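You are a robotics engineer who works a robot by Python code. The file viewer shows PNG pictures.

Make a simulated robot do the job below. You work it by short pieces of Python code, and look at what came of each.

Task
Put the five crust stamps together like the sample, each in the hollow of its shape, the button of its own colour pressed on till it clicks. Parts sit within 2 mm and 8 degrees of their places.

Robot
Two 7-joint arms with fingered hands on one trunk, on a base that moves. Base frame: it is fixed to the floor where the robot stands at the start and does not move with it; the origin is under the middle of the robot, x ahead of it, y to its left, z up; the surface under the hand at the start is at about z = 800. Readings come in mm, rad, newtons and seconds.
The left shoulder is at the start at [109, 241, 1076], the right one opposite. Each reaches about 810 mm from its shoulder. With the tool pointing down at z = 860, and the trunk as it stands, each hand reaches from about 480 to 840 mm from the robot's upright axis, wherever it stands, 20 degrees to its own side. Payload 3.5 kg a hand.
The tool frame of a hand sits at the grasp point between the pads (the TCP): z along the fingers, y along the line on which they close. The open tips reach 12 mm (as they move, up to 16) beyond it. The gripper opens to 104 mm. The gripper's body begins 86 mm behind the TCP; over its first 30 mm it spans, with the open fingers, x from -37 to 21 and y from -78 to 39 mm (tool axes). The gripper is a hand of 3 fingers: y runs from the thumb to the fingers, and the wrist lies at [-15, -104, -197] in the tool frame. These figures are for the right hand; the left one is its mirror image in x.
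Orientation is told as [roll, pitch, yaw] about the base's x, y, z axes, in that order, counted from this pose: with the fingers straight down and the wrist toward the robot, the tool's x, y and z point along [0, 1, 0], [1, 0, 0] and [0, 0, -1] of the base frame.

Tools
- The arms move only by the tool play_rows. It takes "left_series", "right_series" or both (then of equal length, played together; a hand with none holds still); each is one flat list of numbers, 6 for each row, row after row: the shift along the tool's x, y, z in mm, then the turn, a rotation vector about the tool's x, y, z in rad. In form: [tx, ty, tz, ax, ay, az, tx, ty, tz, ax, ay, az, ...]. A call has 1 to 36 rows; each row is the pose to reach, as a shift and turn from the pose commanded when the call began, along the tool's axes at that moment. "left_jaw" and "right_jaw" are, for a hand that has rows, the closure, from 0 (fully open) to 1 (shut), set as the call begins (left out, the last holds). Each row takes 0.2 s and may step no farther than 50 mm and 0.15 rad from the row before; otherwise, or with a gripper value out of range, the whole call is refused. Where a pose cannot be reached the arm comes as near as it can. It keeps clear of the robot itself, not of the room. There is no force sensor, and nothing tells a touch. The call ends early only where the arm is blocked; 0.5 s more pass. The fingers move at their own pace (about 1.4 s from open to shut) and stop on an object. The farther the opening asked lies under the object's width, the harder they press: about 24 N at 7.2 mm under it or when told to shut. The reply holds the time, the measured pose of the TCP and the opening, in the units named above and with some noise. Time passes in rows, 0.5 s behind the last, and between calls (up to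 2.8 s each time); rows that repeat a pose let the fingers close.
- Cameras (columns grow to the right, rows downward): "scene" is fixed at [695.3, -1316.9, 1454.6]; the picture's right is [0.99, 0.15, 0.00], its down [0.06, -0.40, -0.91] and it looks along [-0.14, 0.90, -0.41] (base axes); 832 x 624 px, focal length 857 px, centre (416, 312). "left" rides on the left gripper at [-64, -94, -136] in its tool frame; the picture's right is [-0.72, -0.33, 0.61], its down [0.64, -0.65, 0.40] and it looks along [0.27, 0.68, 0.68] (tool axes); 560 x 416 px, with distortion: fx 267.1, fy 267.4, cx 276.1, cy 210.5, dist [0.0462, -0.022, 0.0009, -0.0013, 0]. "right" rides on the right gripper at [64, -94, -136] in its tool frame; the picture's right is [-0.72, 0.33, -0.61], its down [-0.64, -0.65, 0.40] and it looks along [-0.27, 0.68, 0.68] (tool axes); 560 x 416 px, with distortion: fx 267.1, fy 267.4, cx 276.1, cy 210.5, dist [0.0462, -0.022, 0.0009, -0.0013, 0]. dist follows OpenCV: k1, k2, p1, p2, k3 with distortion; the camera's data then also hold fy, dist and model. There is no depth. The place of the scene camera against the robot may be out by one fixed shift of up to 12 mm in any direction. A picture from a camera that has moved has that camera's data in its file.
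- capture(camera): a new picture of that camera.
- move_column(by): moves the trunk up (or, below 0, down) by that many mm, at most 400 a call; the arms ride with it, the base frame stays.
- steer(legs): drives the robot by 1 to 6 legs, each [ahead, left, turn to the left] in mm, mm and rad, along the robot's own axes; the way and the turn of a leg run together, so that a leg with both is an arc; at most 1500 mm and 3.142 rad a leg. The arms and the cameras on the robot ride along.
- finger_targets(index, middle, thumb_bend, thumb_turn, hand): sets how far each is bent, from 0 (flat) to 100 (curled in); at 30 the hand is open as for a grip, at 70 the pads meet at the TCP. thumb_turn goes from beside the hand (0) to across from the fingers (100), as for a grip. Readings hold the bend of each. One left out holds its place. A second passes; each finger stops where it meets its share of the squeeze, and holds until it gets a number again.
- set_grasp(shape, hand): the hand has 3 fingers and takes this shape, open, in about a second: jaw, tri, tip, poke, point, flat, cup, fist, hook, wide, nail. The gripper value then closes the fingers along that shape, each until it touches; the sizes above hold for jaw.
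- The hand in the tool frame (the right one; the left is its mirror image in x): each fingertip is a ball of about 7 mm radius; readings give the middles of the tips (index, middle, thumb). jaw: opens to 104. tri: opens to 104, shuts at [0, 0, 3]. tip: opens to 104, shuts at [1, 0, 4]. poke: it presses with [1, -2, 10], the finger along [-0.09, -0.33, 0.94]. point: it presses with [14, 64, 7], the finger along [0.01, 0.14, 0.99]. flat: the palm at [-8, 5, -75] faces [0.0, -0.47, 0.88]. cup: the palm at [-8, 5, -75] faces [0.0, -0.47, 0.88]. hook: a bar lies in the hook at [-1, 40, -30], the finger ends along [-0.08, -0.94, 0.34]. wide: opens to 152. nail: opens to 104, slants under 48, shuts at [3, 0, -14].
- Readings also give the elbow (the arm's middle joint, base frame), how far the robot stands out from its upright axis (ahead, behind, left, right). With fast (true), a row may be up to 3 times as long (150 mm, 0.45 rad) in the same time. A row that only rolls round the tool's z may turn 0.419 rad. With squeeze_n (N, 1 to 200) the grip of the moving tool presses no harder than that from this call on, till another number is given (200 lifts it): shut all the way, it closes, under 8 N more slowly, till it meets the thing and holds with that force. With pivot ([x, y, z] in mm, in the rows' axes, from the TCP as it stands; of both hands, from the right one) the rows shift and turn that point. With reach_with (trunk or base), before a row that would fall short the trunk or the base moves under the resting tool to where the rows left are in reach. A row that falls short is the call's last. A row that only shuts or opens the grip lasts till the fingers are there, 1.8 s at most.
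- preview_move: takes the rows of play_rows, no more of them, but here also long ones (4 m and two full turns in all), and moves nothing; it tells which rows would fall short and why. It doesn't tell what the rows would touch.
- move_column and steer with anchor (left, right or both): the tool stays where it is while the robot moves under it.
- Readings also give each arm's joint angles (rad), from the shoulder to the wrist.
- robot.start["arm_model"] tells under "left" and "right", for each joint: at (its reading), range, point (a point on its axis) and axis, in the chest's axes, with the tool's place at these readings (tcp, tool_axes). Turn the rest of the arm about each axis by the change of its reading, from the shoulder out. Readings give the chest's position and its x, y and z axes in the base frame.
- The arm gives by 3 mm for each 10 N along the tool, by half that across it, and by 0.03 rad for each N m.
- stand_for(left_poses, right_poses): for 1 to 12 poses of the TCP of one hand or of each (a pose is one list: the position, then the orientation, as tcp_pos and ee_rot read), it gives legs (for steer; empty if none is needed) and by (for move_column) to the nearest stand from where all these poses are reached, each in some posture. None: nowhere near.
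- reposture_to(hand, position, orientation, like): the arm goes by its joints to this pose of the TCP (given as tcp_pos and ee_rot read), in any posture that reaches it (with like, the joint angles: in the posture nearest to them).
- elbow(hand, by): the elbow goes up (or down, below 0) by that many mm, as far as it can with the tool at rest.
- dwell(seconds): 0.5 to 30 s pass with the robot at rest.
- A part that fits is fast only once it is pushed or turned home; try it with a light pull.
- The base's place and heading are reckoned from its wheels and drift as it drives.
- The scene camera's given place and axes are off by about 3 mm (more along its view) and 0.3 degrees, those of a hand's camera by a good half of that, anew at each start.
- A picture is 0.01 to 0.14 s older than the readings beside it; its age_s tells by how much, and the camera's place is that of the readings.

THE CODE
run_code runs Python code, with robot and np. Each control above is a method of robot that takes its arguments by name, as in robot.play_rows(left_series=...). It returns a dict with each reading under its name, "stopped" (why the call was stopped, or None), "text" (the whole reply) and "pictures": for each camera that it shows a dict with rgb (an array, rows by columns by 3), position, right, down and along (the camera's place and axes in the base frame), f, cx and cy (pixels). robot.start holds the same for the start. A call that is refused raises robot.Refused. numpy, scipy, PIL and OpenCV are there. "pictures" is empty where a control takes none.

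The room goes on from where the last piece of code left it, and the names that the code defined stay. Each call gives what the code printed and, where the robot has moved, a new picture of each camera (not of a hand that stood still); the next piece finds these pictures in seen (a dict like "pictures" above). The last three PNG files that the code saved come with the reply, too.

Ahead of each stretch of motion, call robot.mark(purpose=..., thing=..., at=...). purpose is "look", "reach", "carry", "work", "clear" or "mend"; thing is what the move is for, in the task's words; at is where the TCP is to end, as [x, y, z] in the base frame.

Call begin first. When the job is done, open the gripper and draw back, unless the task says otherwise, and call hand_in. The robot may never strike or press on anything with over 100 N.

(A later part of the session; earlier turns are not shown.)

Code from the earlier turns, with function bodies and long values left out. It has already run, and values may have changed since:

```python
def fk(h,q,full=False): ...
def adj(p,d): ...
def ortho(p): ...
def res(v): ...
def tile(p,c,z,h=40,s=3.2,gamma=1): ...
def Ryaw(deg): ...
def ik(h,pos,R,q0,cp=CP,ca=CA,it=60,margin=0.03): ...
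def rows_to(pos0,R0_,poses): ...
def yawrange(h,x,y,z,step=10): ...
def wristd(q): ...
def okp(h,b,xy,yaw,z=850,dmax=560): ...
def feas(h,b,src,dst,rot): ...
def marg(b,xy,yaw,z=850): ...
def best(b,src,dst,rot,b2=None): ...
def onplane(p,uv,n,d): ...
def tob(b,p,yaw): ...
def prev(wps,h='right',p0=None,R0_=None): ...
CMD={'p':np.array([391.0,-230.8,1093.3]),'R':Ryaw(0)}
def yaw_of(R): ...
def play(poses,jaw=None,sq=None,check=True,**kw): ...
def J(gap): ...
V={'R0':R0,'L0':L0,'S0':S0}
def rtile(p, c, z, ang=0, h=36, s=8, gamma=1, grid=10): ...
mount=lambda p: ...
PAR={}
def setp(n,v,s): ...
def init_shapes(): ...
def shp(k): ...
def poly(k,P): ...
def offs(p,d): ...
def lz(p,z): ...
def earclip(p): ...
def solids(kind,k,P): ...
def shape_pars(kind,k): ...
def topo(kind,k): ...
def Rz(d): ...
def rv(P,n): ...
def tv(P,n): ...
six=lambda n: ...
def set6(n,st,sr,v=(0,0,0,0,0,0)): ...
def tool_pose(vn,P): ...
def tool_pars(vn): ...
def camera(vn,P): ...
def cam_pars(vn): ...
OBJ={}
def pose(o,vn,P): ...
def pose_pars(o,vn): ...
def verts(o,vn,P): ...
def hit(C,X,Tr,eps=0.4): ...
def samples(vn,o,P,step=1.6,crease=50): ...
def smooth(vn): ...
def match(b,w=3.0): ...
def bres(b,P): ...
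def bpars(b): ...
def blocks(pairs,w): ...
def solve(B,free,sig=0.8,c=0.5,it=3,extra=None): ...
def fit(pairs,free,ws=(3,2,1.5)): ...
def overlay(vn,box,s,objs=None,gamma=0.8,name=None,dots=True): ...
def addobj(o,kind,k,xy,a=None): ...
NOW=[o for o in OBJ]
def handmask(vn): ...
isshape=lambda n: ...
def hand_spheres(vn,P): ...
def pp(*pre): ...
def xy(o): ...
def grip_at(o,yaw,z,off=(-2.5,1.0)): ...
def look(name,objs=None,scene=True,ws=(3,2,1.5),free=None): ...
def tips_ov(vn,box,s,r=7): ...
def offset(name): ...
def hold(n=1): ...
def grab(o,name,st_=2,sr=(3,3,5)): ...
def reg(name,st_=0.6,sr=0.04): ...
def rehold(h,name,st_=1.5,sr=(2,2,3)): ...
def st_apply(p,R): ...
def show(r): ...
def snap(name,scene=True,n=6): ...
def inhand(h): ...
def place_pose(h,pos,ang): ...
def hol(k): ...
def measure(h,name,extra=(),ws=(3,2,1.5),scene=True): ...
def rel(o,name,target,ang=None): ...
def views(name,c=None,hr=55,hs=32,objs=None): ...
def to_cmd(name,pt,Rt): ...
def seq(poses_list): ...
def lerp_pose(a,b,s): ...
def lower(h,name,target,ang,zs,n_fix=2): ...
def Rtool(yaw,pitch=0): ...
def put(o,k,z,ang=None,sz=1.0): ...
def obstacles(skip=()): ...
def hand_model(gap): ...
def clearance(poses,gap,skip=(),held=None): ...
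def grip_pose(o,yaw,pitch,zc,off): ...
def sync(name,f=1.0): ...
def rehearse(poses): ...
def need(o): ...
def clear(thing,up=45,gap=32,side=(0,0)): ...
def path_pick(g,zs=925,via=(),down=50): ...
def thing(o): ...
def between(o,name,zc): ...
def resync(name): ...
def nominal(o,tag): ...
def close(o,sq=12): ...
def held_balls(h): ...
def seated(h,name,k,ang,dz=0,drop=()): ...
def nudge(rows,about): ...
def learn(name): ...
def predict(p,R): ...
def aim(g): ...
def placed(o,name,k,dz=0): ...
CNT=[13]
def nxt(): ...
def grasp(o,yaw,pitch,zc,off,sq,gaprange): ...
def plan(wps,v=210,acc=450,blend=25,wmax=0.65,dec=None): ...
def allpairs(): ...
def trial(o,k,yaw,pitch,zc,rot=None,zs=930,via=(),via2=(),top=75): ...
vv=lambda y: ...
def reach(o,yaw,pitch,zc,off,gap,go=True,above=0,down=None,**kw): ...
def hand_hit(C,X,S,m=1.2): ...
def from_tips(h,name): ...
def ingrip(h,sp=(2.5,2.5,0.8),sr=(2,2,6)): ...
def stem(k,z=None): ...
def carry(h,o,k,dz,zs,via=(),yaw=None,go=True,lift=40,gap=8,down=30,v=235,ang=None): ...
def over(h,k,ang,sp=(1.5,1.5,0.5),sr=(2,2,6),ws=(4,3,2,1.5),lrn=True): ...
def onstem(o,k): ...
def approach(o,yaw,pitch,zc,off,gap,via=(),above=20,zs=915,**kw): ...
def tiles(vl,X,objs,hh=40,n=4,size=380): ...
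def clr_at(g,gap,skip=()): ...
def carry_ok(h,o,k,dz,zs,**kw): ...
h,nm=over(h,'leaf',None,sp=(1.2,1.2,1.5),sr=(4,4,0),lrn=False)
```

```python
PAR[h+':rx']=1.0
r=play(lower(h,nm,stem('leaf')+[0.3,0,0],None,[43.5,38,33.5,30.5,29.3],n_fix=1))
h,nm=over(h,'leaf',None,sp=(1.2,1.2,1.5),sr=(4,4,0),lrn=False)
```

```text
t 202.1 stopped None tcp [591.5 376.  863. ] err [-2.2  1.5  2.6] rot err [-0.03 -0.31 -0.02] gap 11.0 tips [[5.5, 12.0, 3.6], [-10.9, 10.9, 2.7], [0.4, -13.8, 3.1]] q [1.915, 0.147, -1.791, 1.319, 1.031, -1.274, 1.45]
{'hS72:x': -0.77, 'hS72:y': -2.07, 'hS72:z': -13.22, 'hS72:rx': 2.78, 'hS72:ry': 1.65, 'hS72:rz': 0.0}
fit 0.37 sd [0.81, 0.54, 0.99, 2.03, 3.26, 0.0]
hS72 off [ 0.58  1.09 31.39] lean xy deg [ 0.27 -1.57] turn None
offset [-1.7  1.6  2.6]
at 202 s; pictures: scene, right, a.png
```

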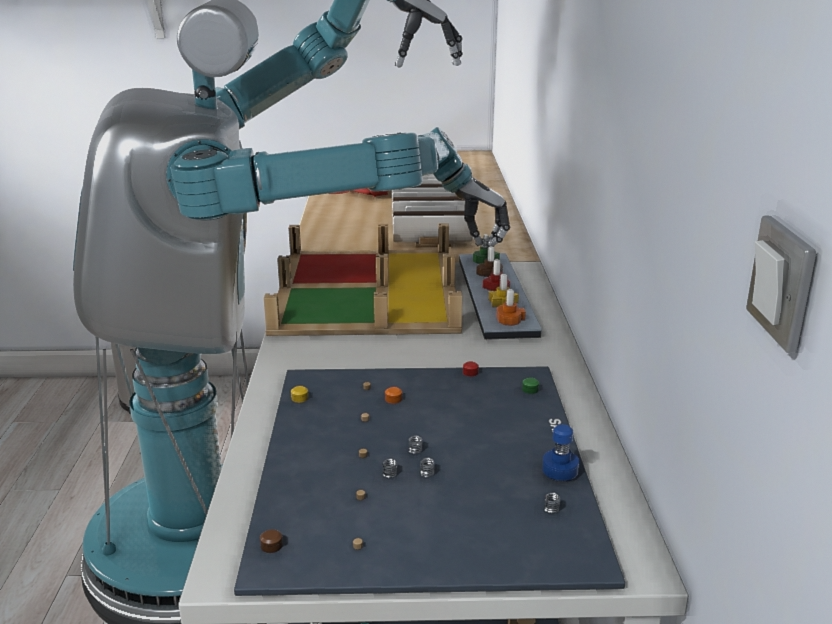

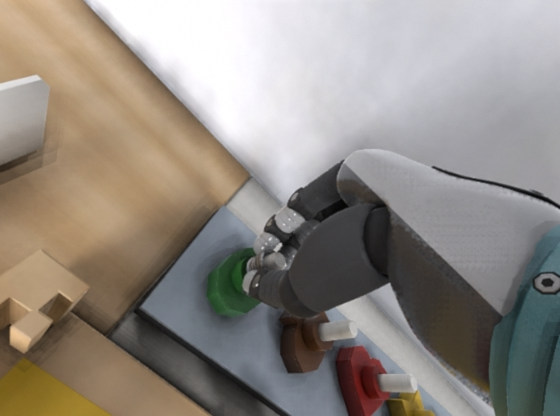

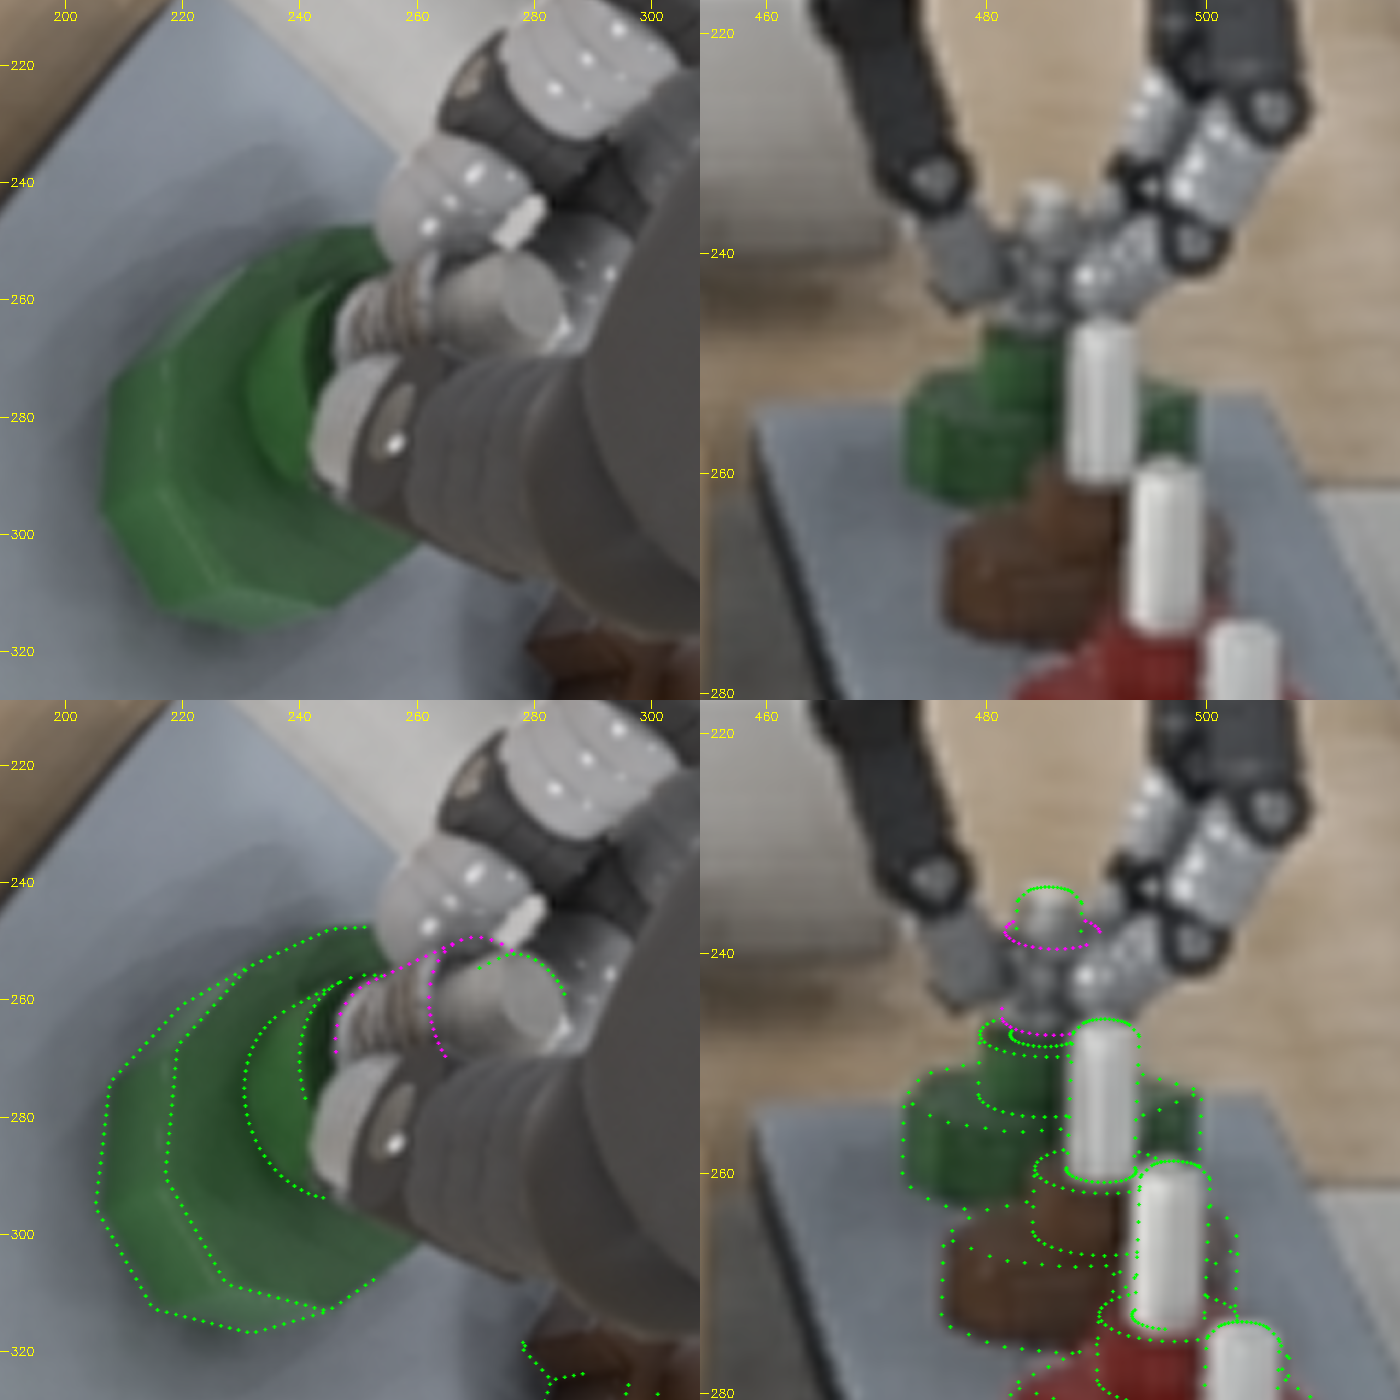

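```python
def put2(n,o,k,z,sz=1.0,sxy=0.5):
    OBJ[n]=OBJ[o][:2]+('free',);set6(n+':',(sxy,sxy,sz),(1.0,1.0,0),np.r_[stem(k)+[0,0,z],0,0,0]);
    if n not in NOW: NOW.append(n)
    return n
r=play([(CMD['p']+[-0.2,-0.5,-2.0],CMD['R'])])
put2('tSleaf','S0','leaf',28.8);r=clear('spring',up=40,gap=38);placed('tSleaf',nxt(),'leaf',dz=28.8)
```

```text
t 202.8 stopped None tcp [590.6 373.9 859.7] err [-2.9 -0.1  1.3] rot err [-0.03 -0.31 -0.13] gap 11.3 tips [[5.5, 12.0, 3.6], [-10.9, 10.9, 2.7], [0.4, -13.8, 3.1]] q [1.909, 0.147, -1.792, 1.323, 1.025, -1.272, 1.456]
t 205.3 stopped None tcp [591.2 373.4 900. ] err [-2.3 -0.5  1.6] rot err [-0.09  0.14 -0.02] gap 36.5 tips [[6.1, 26.6, 4.5], [-12.3, 25.2, 4.2], [0.6, -27.1, 3.1]] q [1.993, 0.157, -1.763, 1.335, 1.107, -1.318, 1.41]
fit 0.35 tool [590.  374.3 900.1] minus cmd [-3.5  0.3  1.7] rpy [-1.1  -1.43 14.99]
{'v73:x': -0.56, 'v73:y': -0.76, 'v73:z': 0.55, 'v73:rx': -0.03, 'v73:ry': -0.0, 'v73:rz': 0.02}
{'tSleaf:x': 591.66, 'tSleaf:y': 372.9, 'tSleaf:z': 847.15, 'tSleaf:rx': -0.04, 'tSleaf:ry': -0.06, 'tSleaf:rz': 0.0}
fit 0.38 sd [0.39, 0.33, 0.69, 0.96, 0.97, 0.0]
tSleaf off [ 0.25 -0.46 -0.08] lean xy deg [-0.06  0.04] turn -12.48
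offset [-3.5  0.3  1.6] predicted [-3.1  0.5  1.6]
at 205 s; pictures: scene, right, a.png
```

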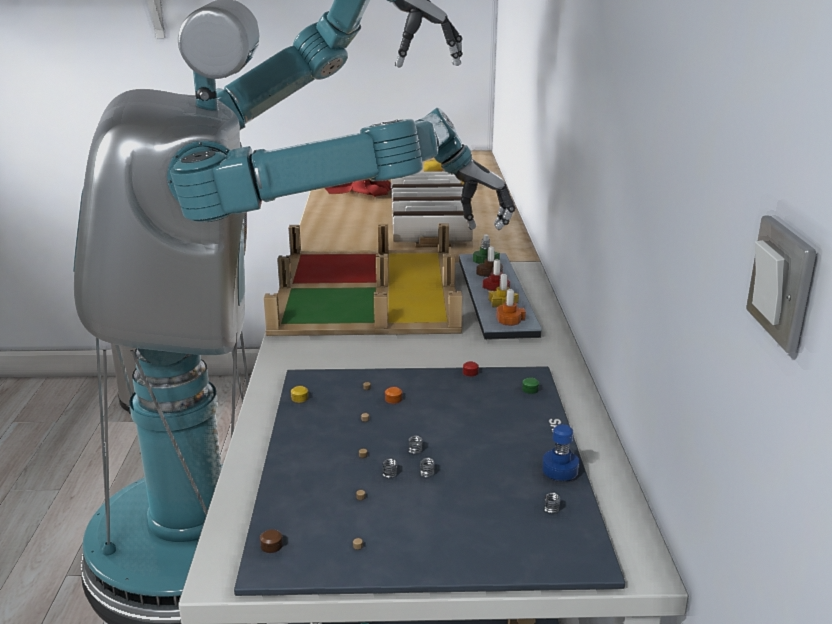

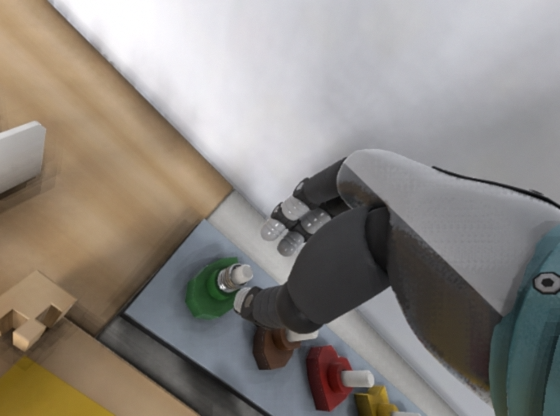

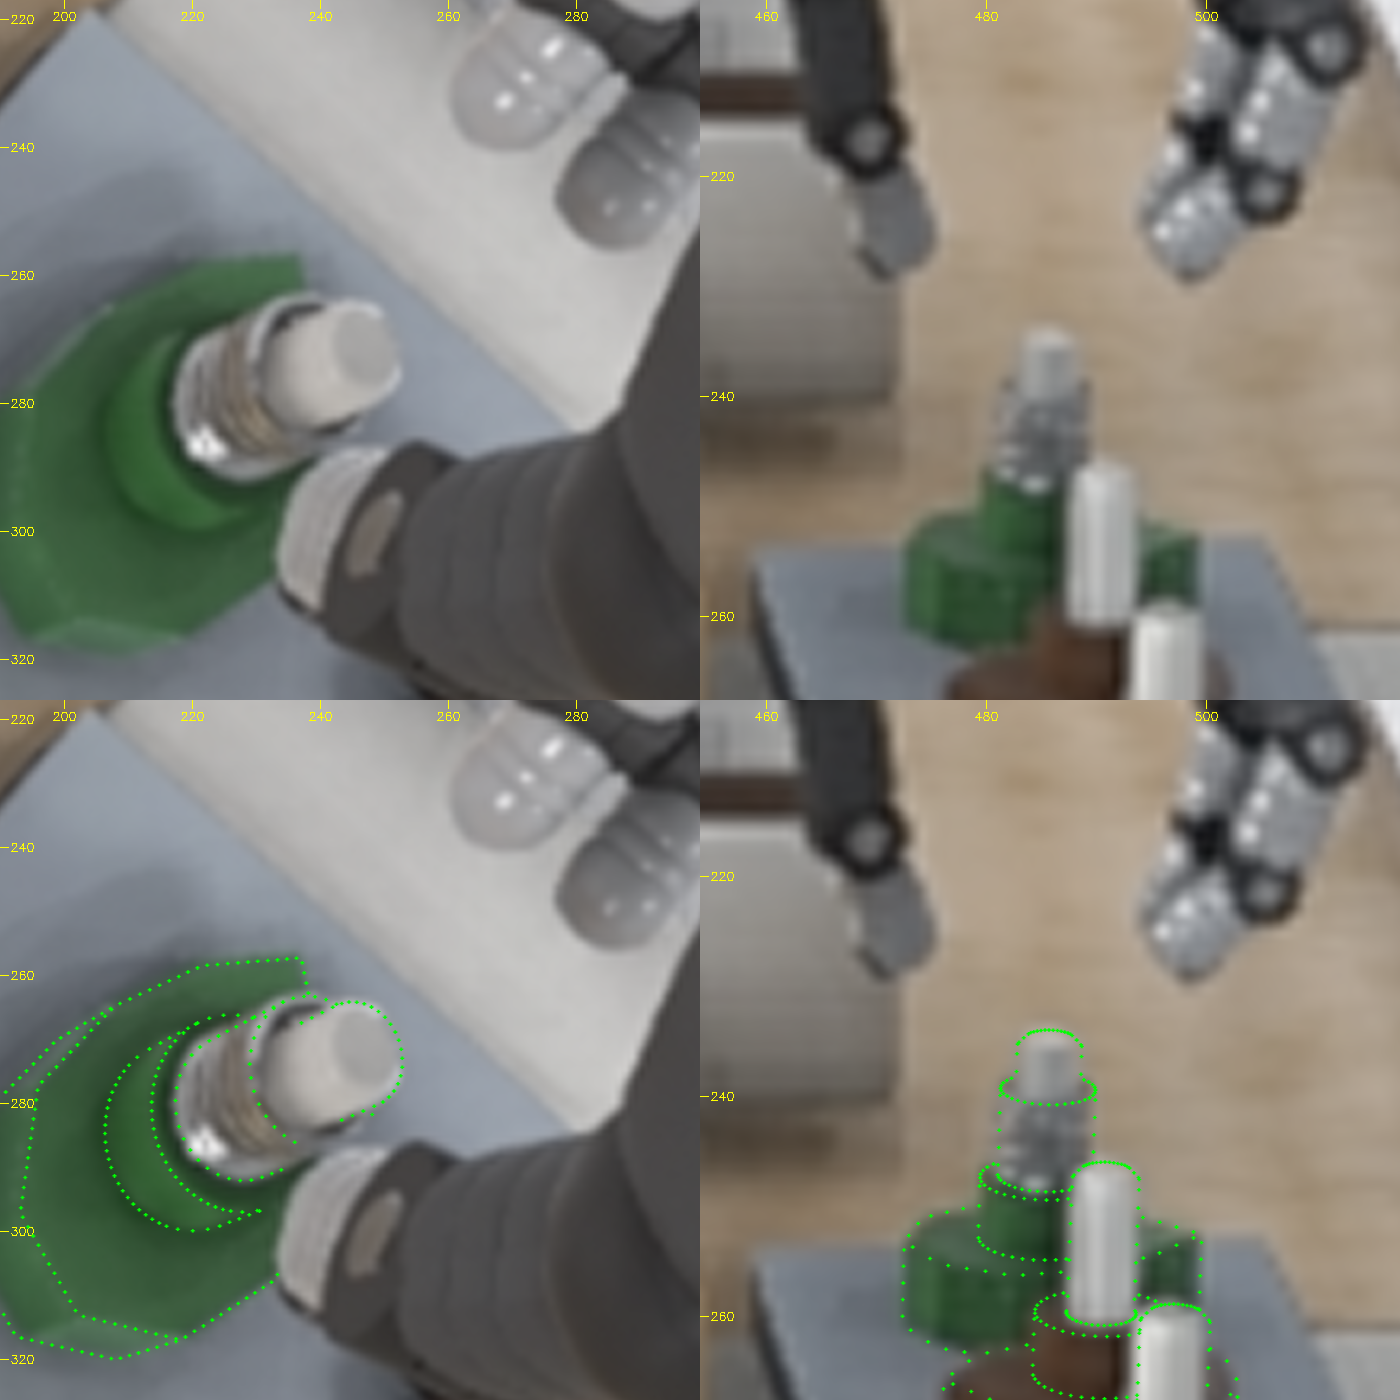

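```python
def approach2(o,yaw,pitch,zc,off,gap,**kw):
    for via in ((),[((600,-100,915),Rtool((yaw+yaw_of(CMD['R']))/2,-2))],[((625,-60,915),Rtool(yaw,-2))]):
        try: return approach(o,yaw,pitch,zc,off,gap,via=via,**kw)
        except AssertionError as e: print('no',str(e)[:200])
r=approach2('S1',5,-2,10.3,(-1.8,-1.0),38,above=22)
```

```text
24 [('S1', 15), ('tPleaf', 22), ('frame', 26), ('tSleaf', 29)]
t 210.6 stopped None tcp [ 553.3 -340.7  844.5] err [-2.8 -1.1 -1.3] rot err [ 0.16 -0.04  0.28] gap 36.5 tips [[6.1, 26.6, 4.5], [-12.3, 25.2, 4.2], [0.6, -27.1, 3.1]] q [2.267, 2.126, -1.878, 1.7, 1.424, -1.002, -0.11]
fit 0.32 tool [ 552.7 -339.3  845.4] minus cmd [-3.4  0.3 -0.4] rpy [ 0.09 -2.2   5.34]
{'v74:x': -0.41, 'v74:y': -0.64, 'v74:z': -0.05, 'v74:rx': 0.0, 'v74:ry': -0.0, 'v74:rz': -0.0}
moved [-0.12  0.04]
{'S1:x': 552.08, 'S1:y': -341.66}
at 211 s; pictures: scene, right, a.png
```

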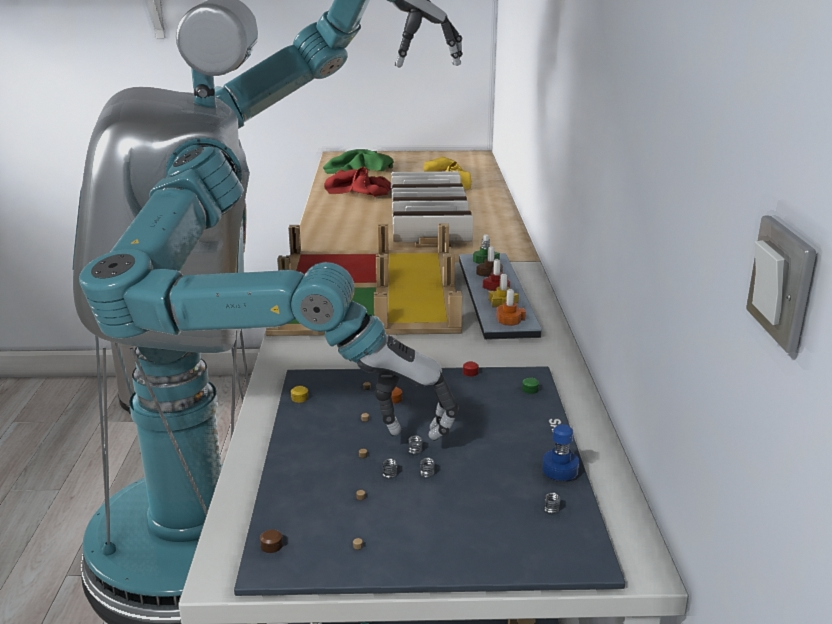

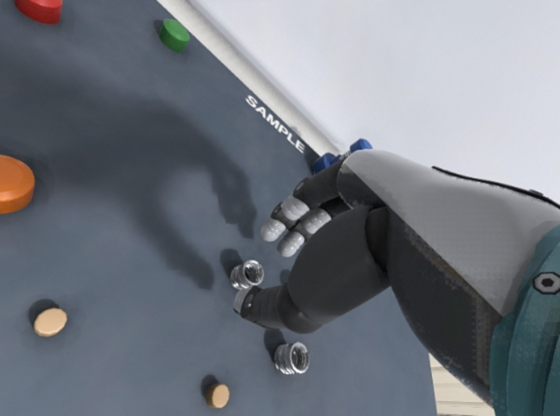

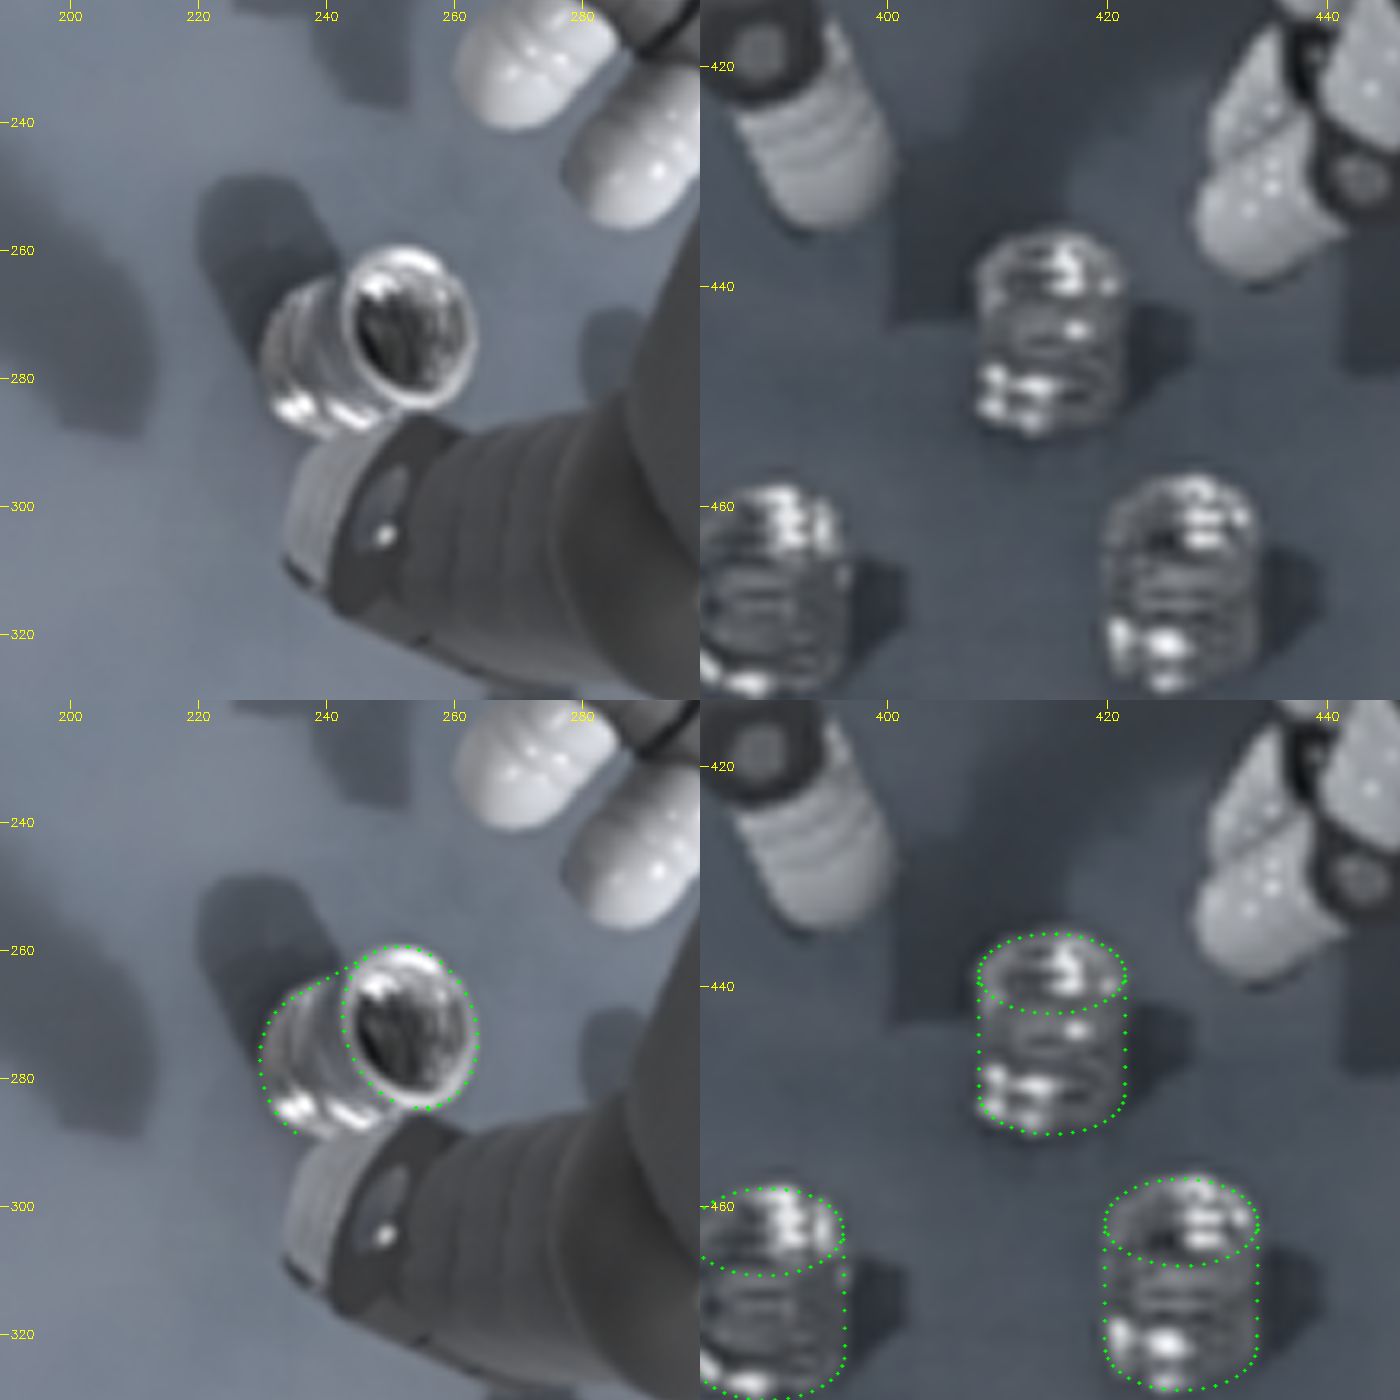

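```python
h=grasp('S1',5,-2,10.3,(-1.8,-1.0),8,(6,20))
h=ingrip(h,sr=(2,2,0));learn(str(CNT[0]))
```

```text
fit 0.31 tool [ 552.7 -339.3  845.4] minus cmd [-3.4  0.3 -0.4] rpy [ 0.09 -2.2   5.34]
{'v75:x': -0.42, 'v75:y': -0.64, 'v75:z': -0.05, 'v75:rx': 0.0, 'v75:ry': -0.0, 'v75:rz': -0.0}
offset [-3.4  0.3 -0.4] predicted [-3.1 -0.2  0.6]
moved [-0.02  0.  ]
{'S1:x': 552.06, 'S1:y': -341.65}
t 211.9 stopped None tcp [ 553.  -338.9  823.6] err [-3.2  1.2 -1.2] rot err [ 0.16 -0.04  0.28] gap 36.5 tips [[6.1, 26.6, 4.5], [-12.3, 25.2, 4.2], [0.6, -27.1, 3.1]] q [2.295, 2.138, -1.944, 1.689, 1.408, -0.958, -0.122]
t 213.5 stopped None tcp [ 553.1 -338.9  823.7] err [-3.1  1.2 -1.1] rot err [ 0.16 -0.04  0.28] gap 13.3 tips [[5.7, 15.6, 3.9], [-11.2, 15.1, 4.3], [-0.4, -12.3, 4.0]] q [2.293, 2.138, -1.944, 1.689, 1.408, -0.958, -0.122]
fit 0.34 tool [ 552.1 -339.2  825.5] minus cmd [-4.   0.9  0.7] rpy [ 0.05 -2.19  5.31]
{'v76:x': -0.65, 'v76:y': -0.38, 'v76:z': 0.17, 'v76:rx': -0.02, 'v76:ry': -0.0, 'v76:rz': 0.05}
axis from tips [-2.2  2.8]
{'hS76:x': 0.33, 'hS76:y': -2.27, 'hS76:z': -13.74, 'hS76:rx': 0.45, 'hS76:ry': 1.51, 'hS76:rz': -5.0}
fit 0.35 sd [0.6, 0.45, 0.47, 1.48, 1.78, 0.0]
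offset [-4.   0.9  0.7] predicted [-3.2 -0.1  0.4]
at 213 s; pictures: scene, right, a.png
```

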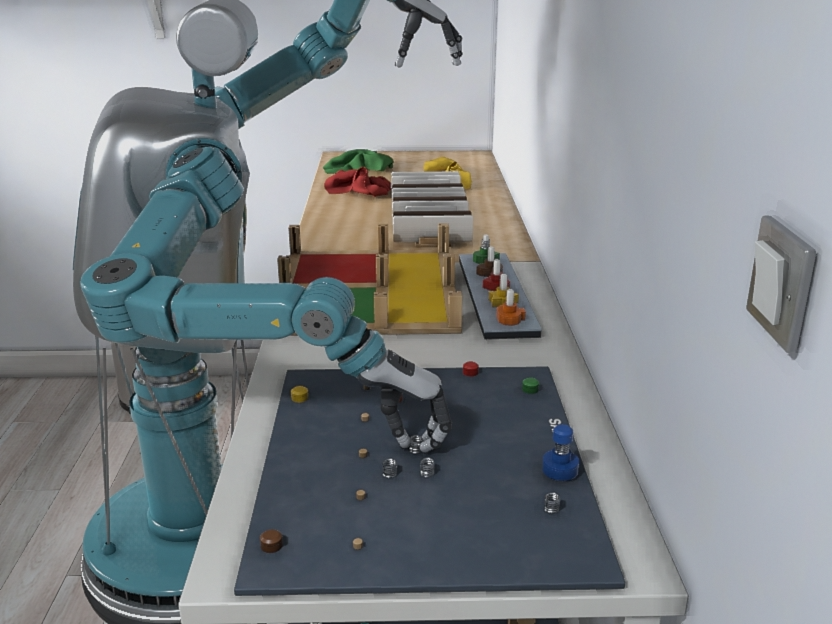

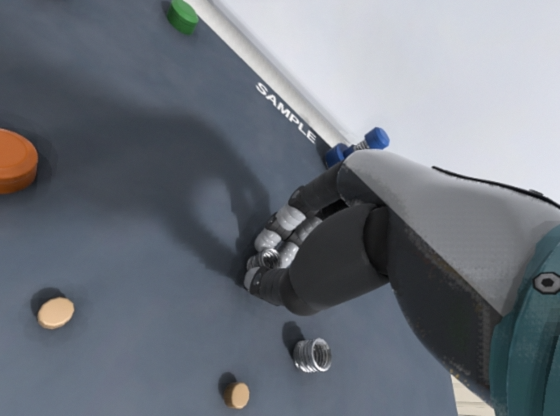

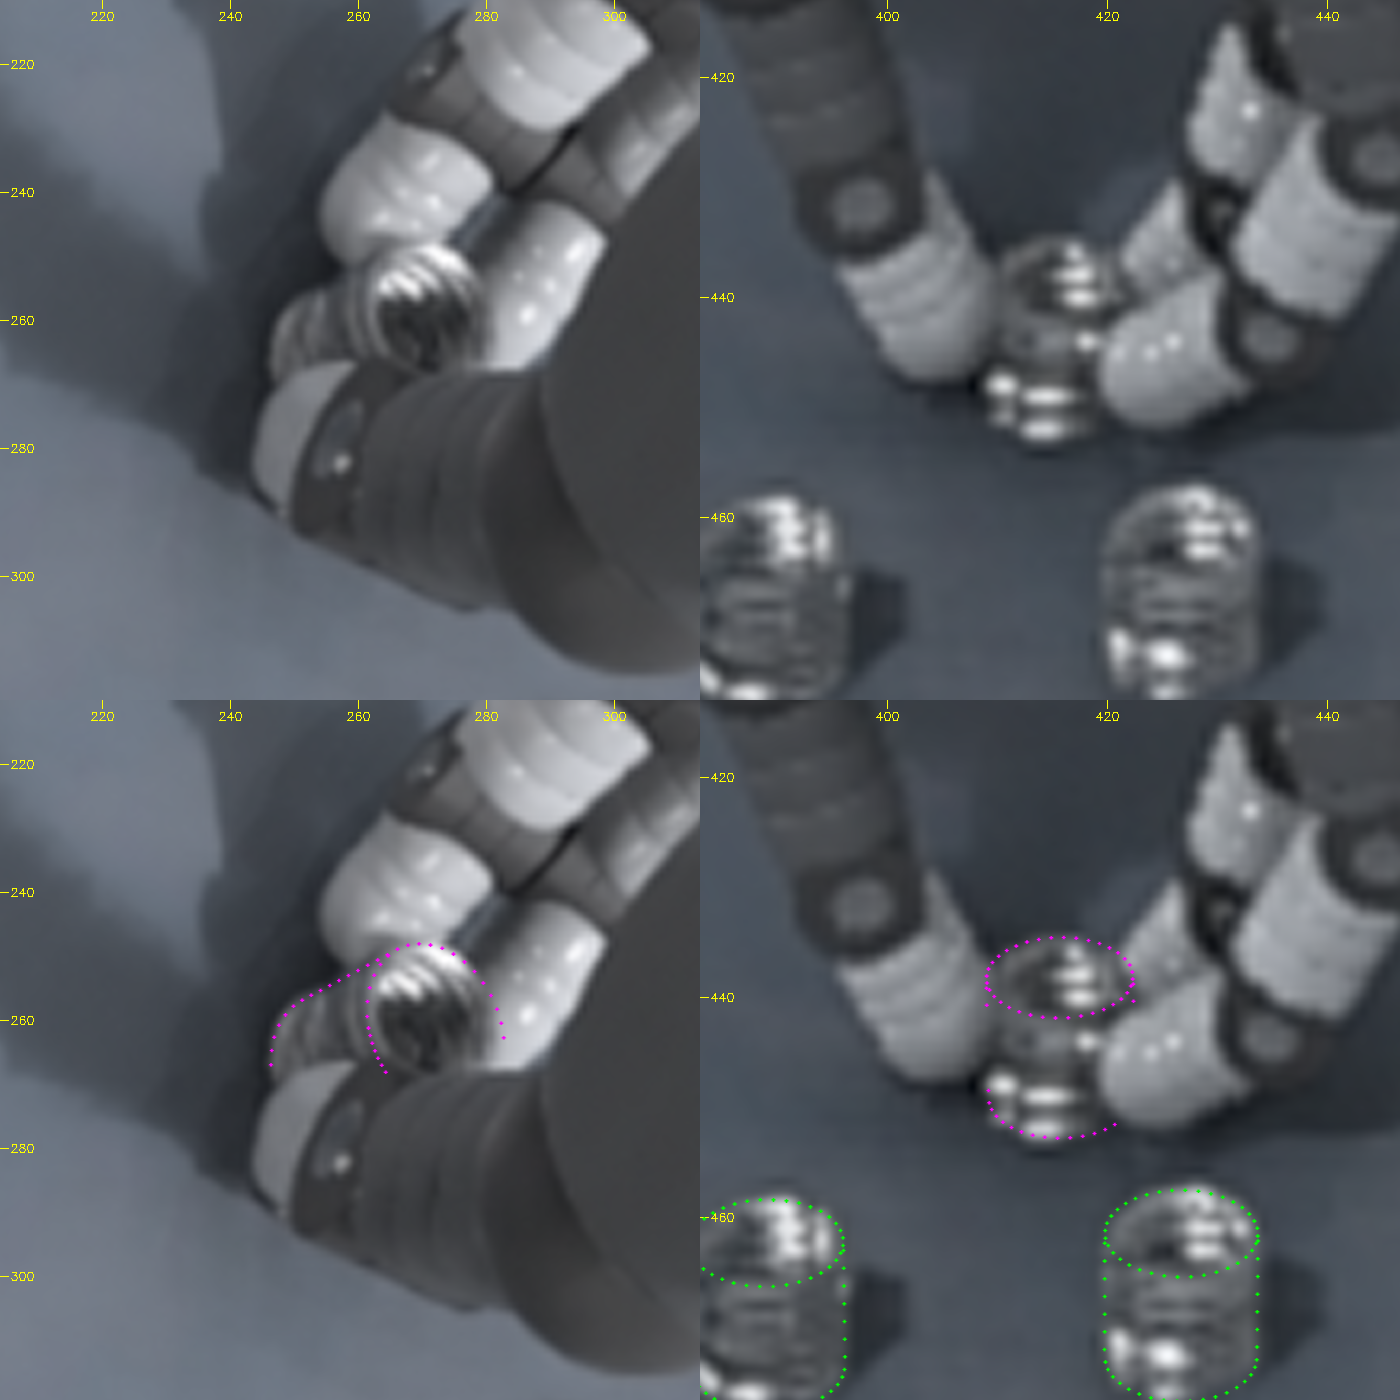

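```python
def carry2(h,o,k,dz,zs,**kw):
    y=(kw['yaw']+yaw_of(CMD['R']))/2
    for via in ((),[((600,-100,zs),Rtool(y,-2))],[((625,-60,zs),Rtool(y,-2))]):
        try: return carry_ok(h,o,k,dz,zs,via=via,**kw)
        except AssertionError as e: print('no',str(e)[:200])
    raise RuntimeError('no way')
ang=carry2(h,'S1','acorn',62,912,gap=14,yaw=15,sq=7,down=20,pre=(0.5,))
h,nm=over(h,'acorn',None,sp=(1.2,1.2,0.7),sr=(3,3,0))
```

```text
24 place yaw 15 [('frame', 22), ('S3', 26), ('tPheart', 31), ('G2', 37)]
t 218.7 stopped None tcp [604.9 301.4 893.4] err [-4.1 -1.3  1. ] rot err [-0.03 -0.22  0.17] gap 13.4 tips [[6.1, 13.5, 2.8], [-10.9, 13.4, 3.2], [-0.5, -11.0, 2.9]] q [2.002, 0.403, -1.801, 1.585, 1.061, -1.276, 1.44]
{'hS77:x': 0.62, 'hS77:y': -2.6, 'hS77:z': -13.67, 'hS77:rx': 2.15, 'hS77:ry': 1.84, 'hS77:rz': -5.0}
fit 0.4 sd [0.76, 0.69, 0.56, 2.12, 2.49, 0.0]
hS77 off [-0.52 -1.57 61.86] lean xy deg [ 0.54 -1.46] turn None
offset [-4.1 -0.7  1.5] predicted [-3.1  0.6  1.7]
at 219 s; pictures: scene, right, a.png
```

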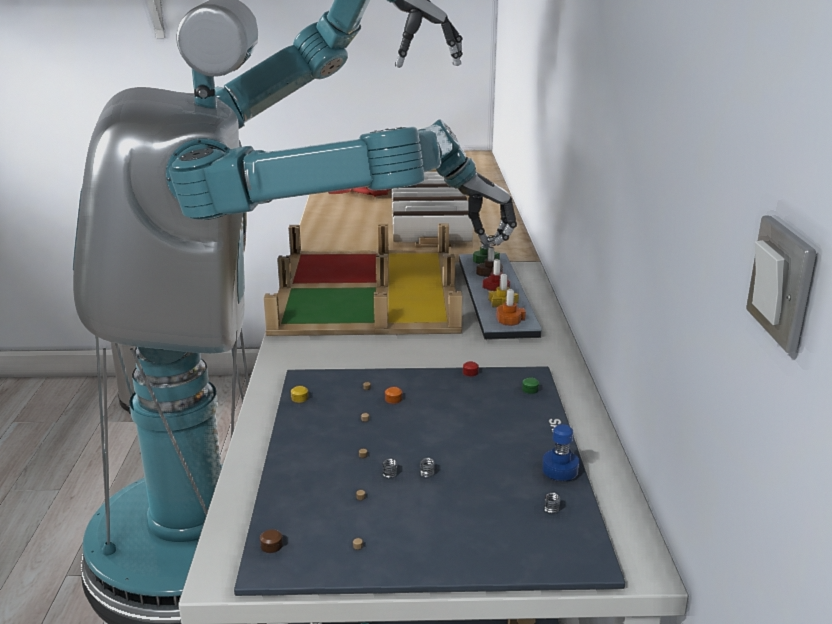

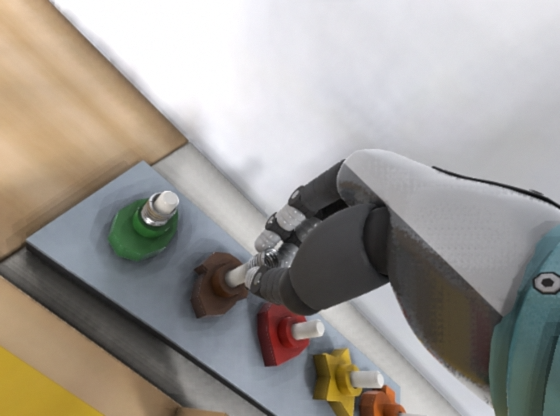

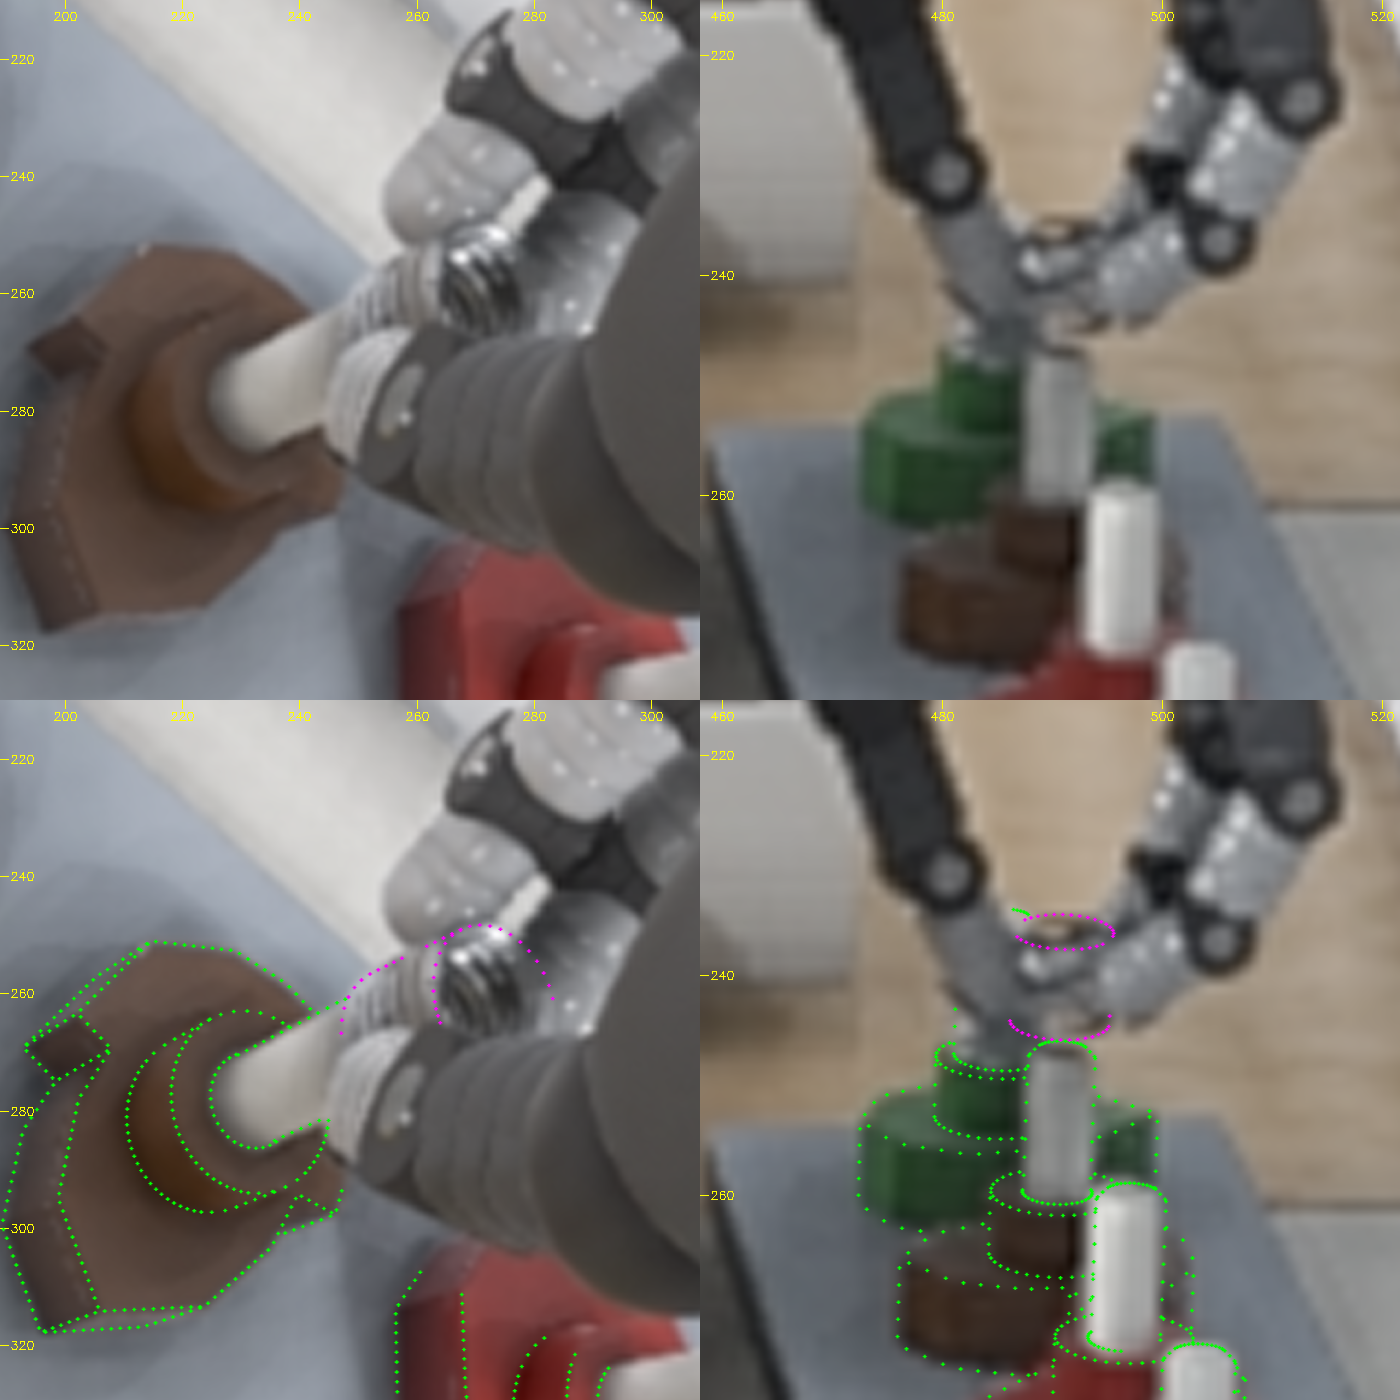

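```python
def bias(nm,w=0.75):
    c=V['R'+nm]['cmd'];return w*(offset(nm)[0]-predict(c[0],c[1]))
def lower2(h,nm,k,zs,n_fix=1,w=0.75,ang=None,d=(0,0,0)):
    b=bias(nm,w)+d;ps=lower(h,nm,stem(k),ang,zs,n_fix)
    return [(p+b*min(1,(i+1)/n_fix),R) for i,(p,R) in enumerate(ps)]
PAR[h+':rx']=0.8
r=play(lower2(h,nm,'acorn',[60,57.5,55,52,48]))
h,nm=over(h,'acorn',None,sp=(1.2,1.2,1.5),sr=(3,3,0),lrn=True)
```

```text
t 220.1 stopped None tcp [605.2 302.9 878.7] err [-3.6 -0.6  0.3] rot err [ 0.13 -0.04  0.17] gap 13.4 tips [[6.1, 13.5, 2.8], [-10.9, 13.4, 3.2], [-0.5, -11.0, 2.9]] q [1.974, 0.398, -1.81, 1.578, 1.031, -1.262, 1.454]
{'hS78:x': 0.74, 'hS78:y': -2.8, 'hS78:z': -13.62, 'hS78:rx': 2.24, 'hS78:ry': 2.33, 'hS78:rz': -5.0}
fit 0.42 sd [0.82, 0.65, 0.9, 2.03, 2.51, 0.0]
hS78 off [ 0.09 -0.51 47.81] lean xy deg [ 0.88 -1.45] turn None
offset [-3.5 -0.3  1.4] predicted [-3.2  0.4  1.7]
at 220 s; pictures: scene, right, a.png
```

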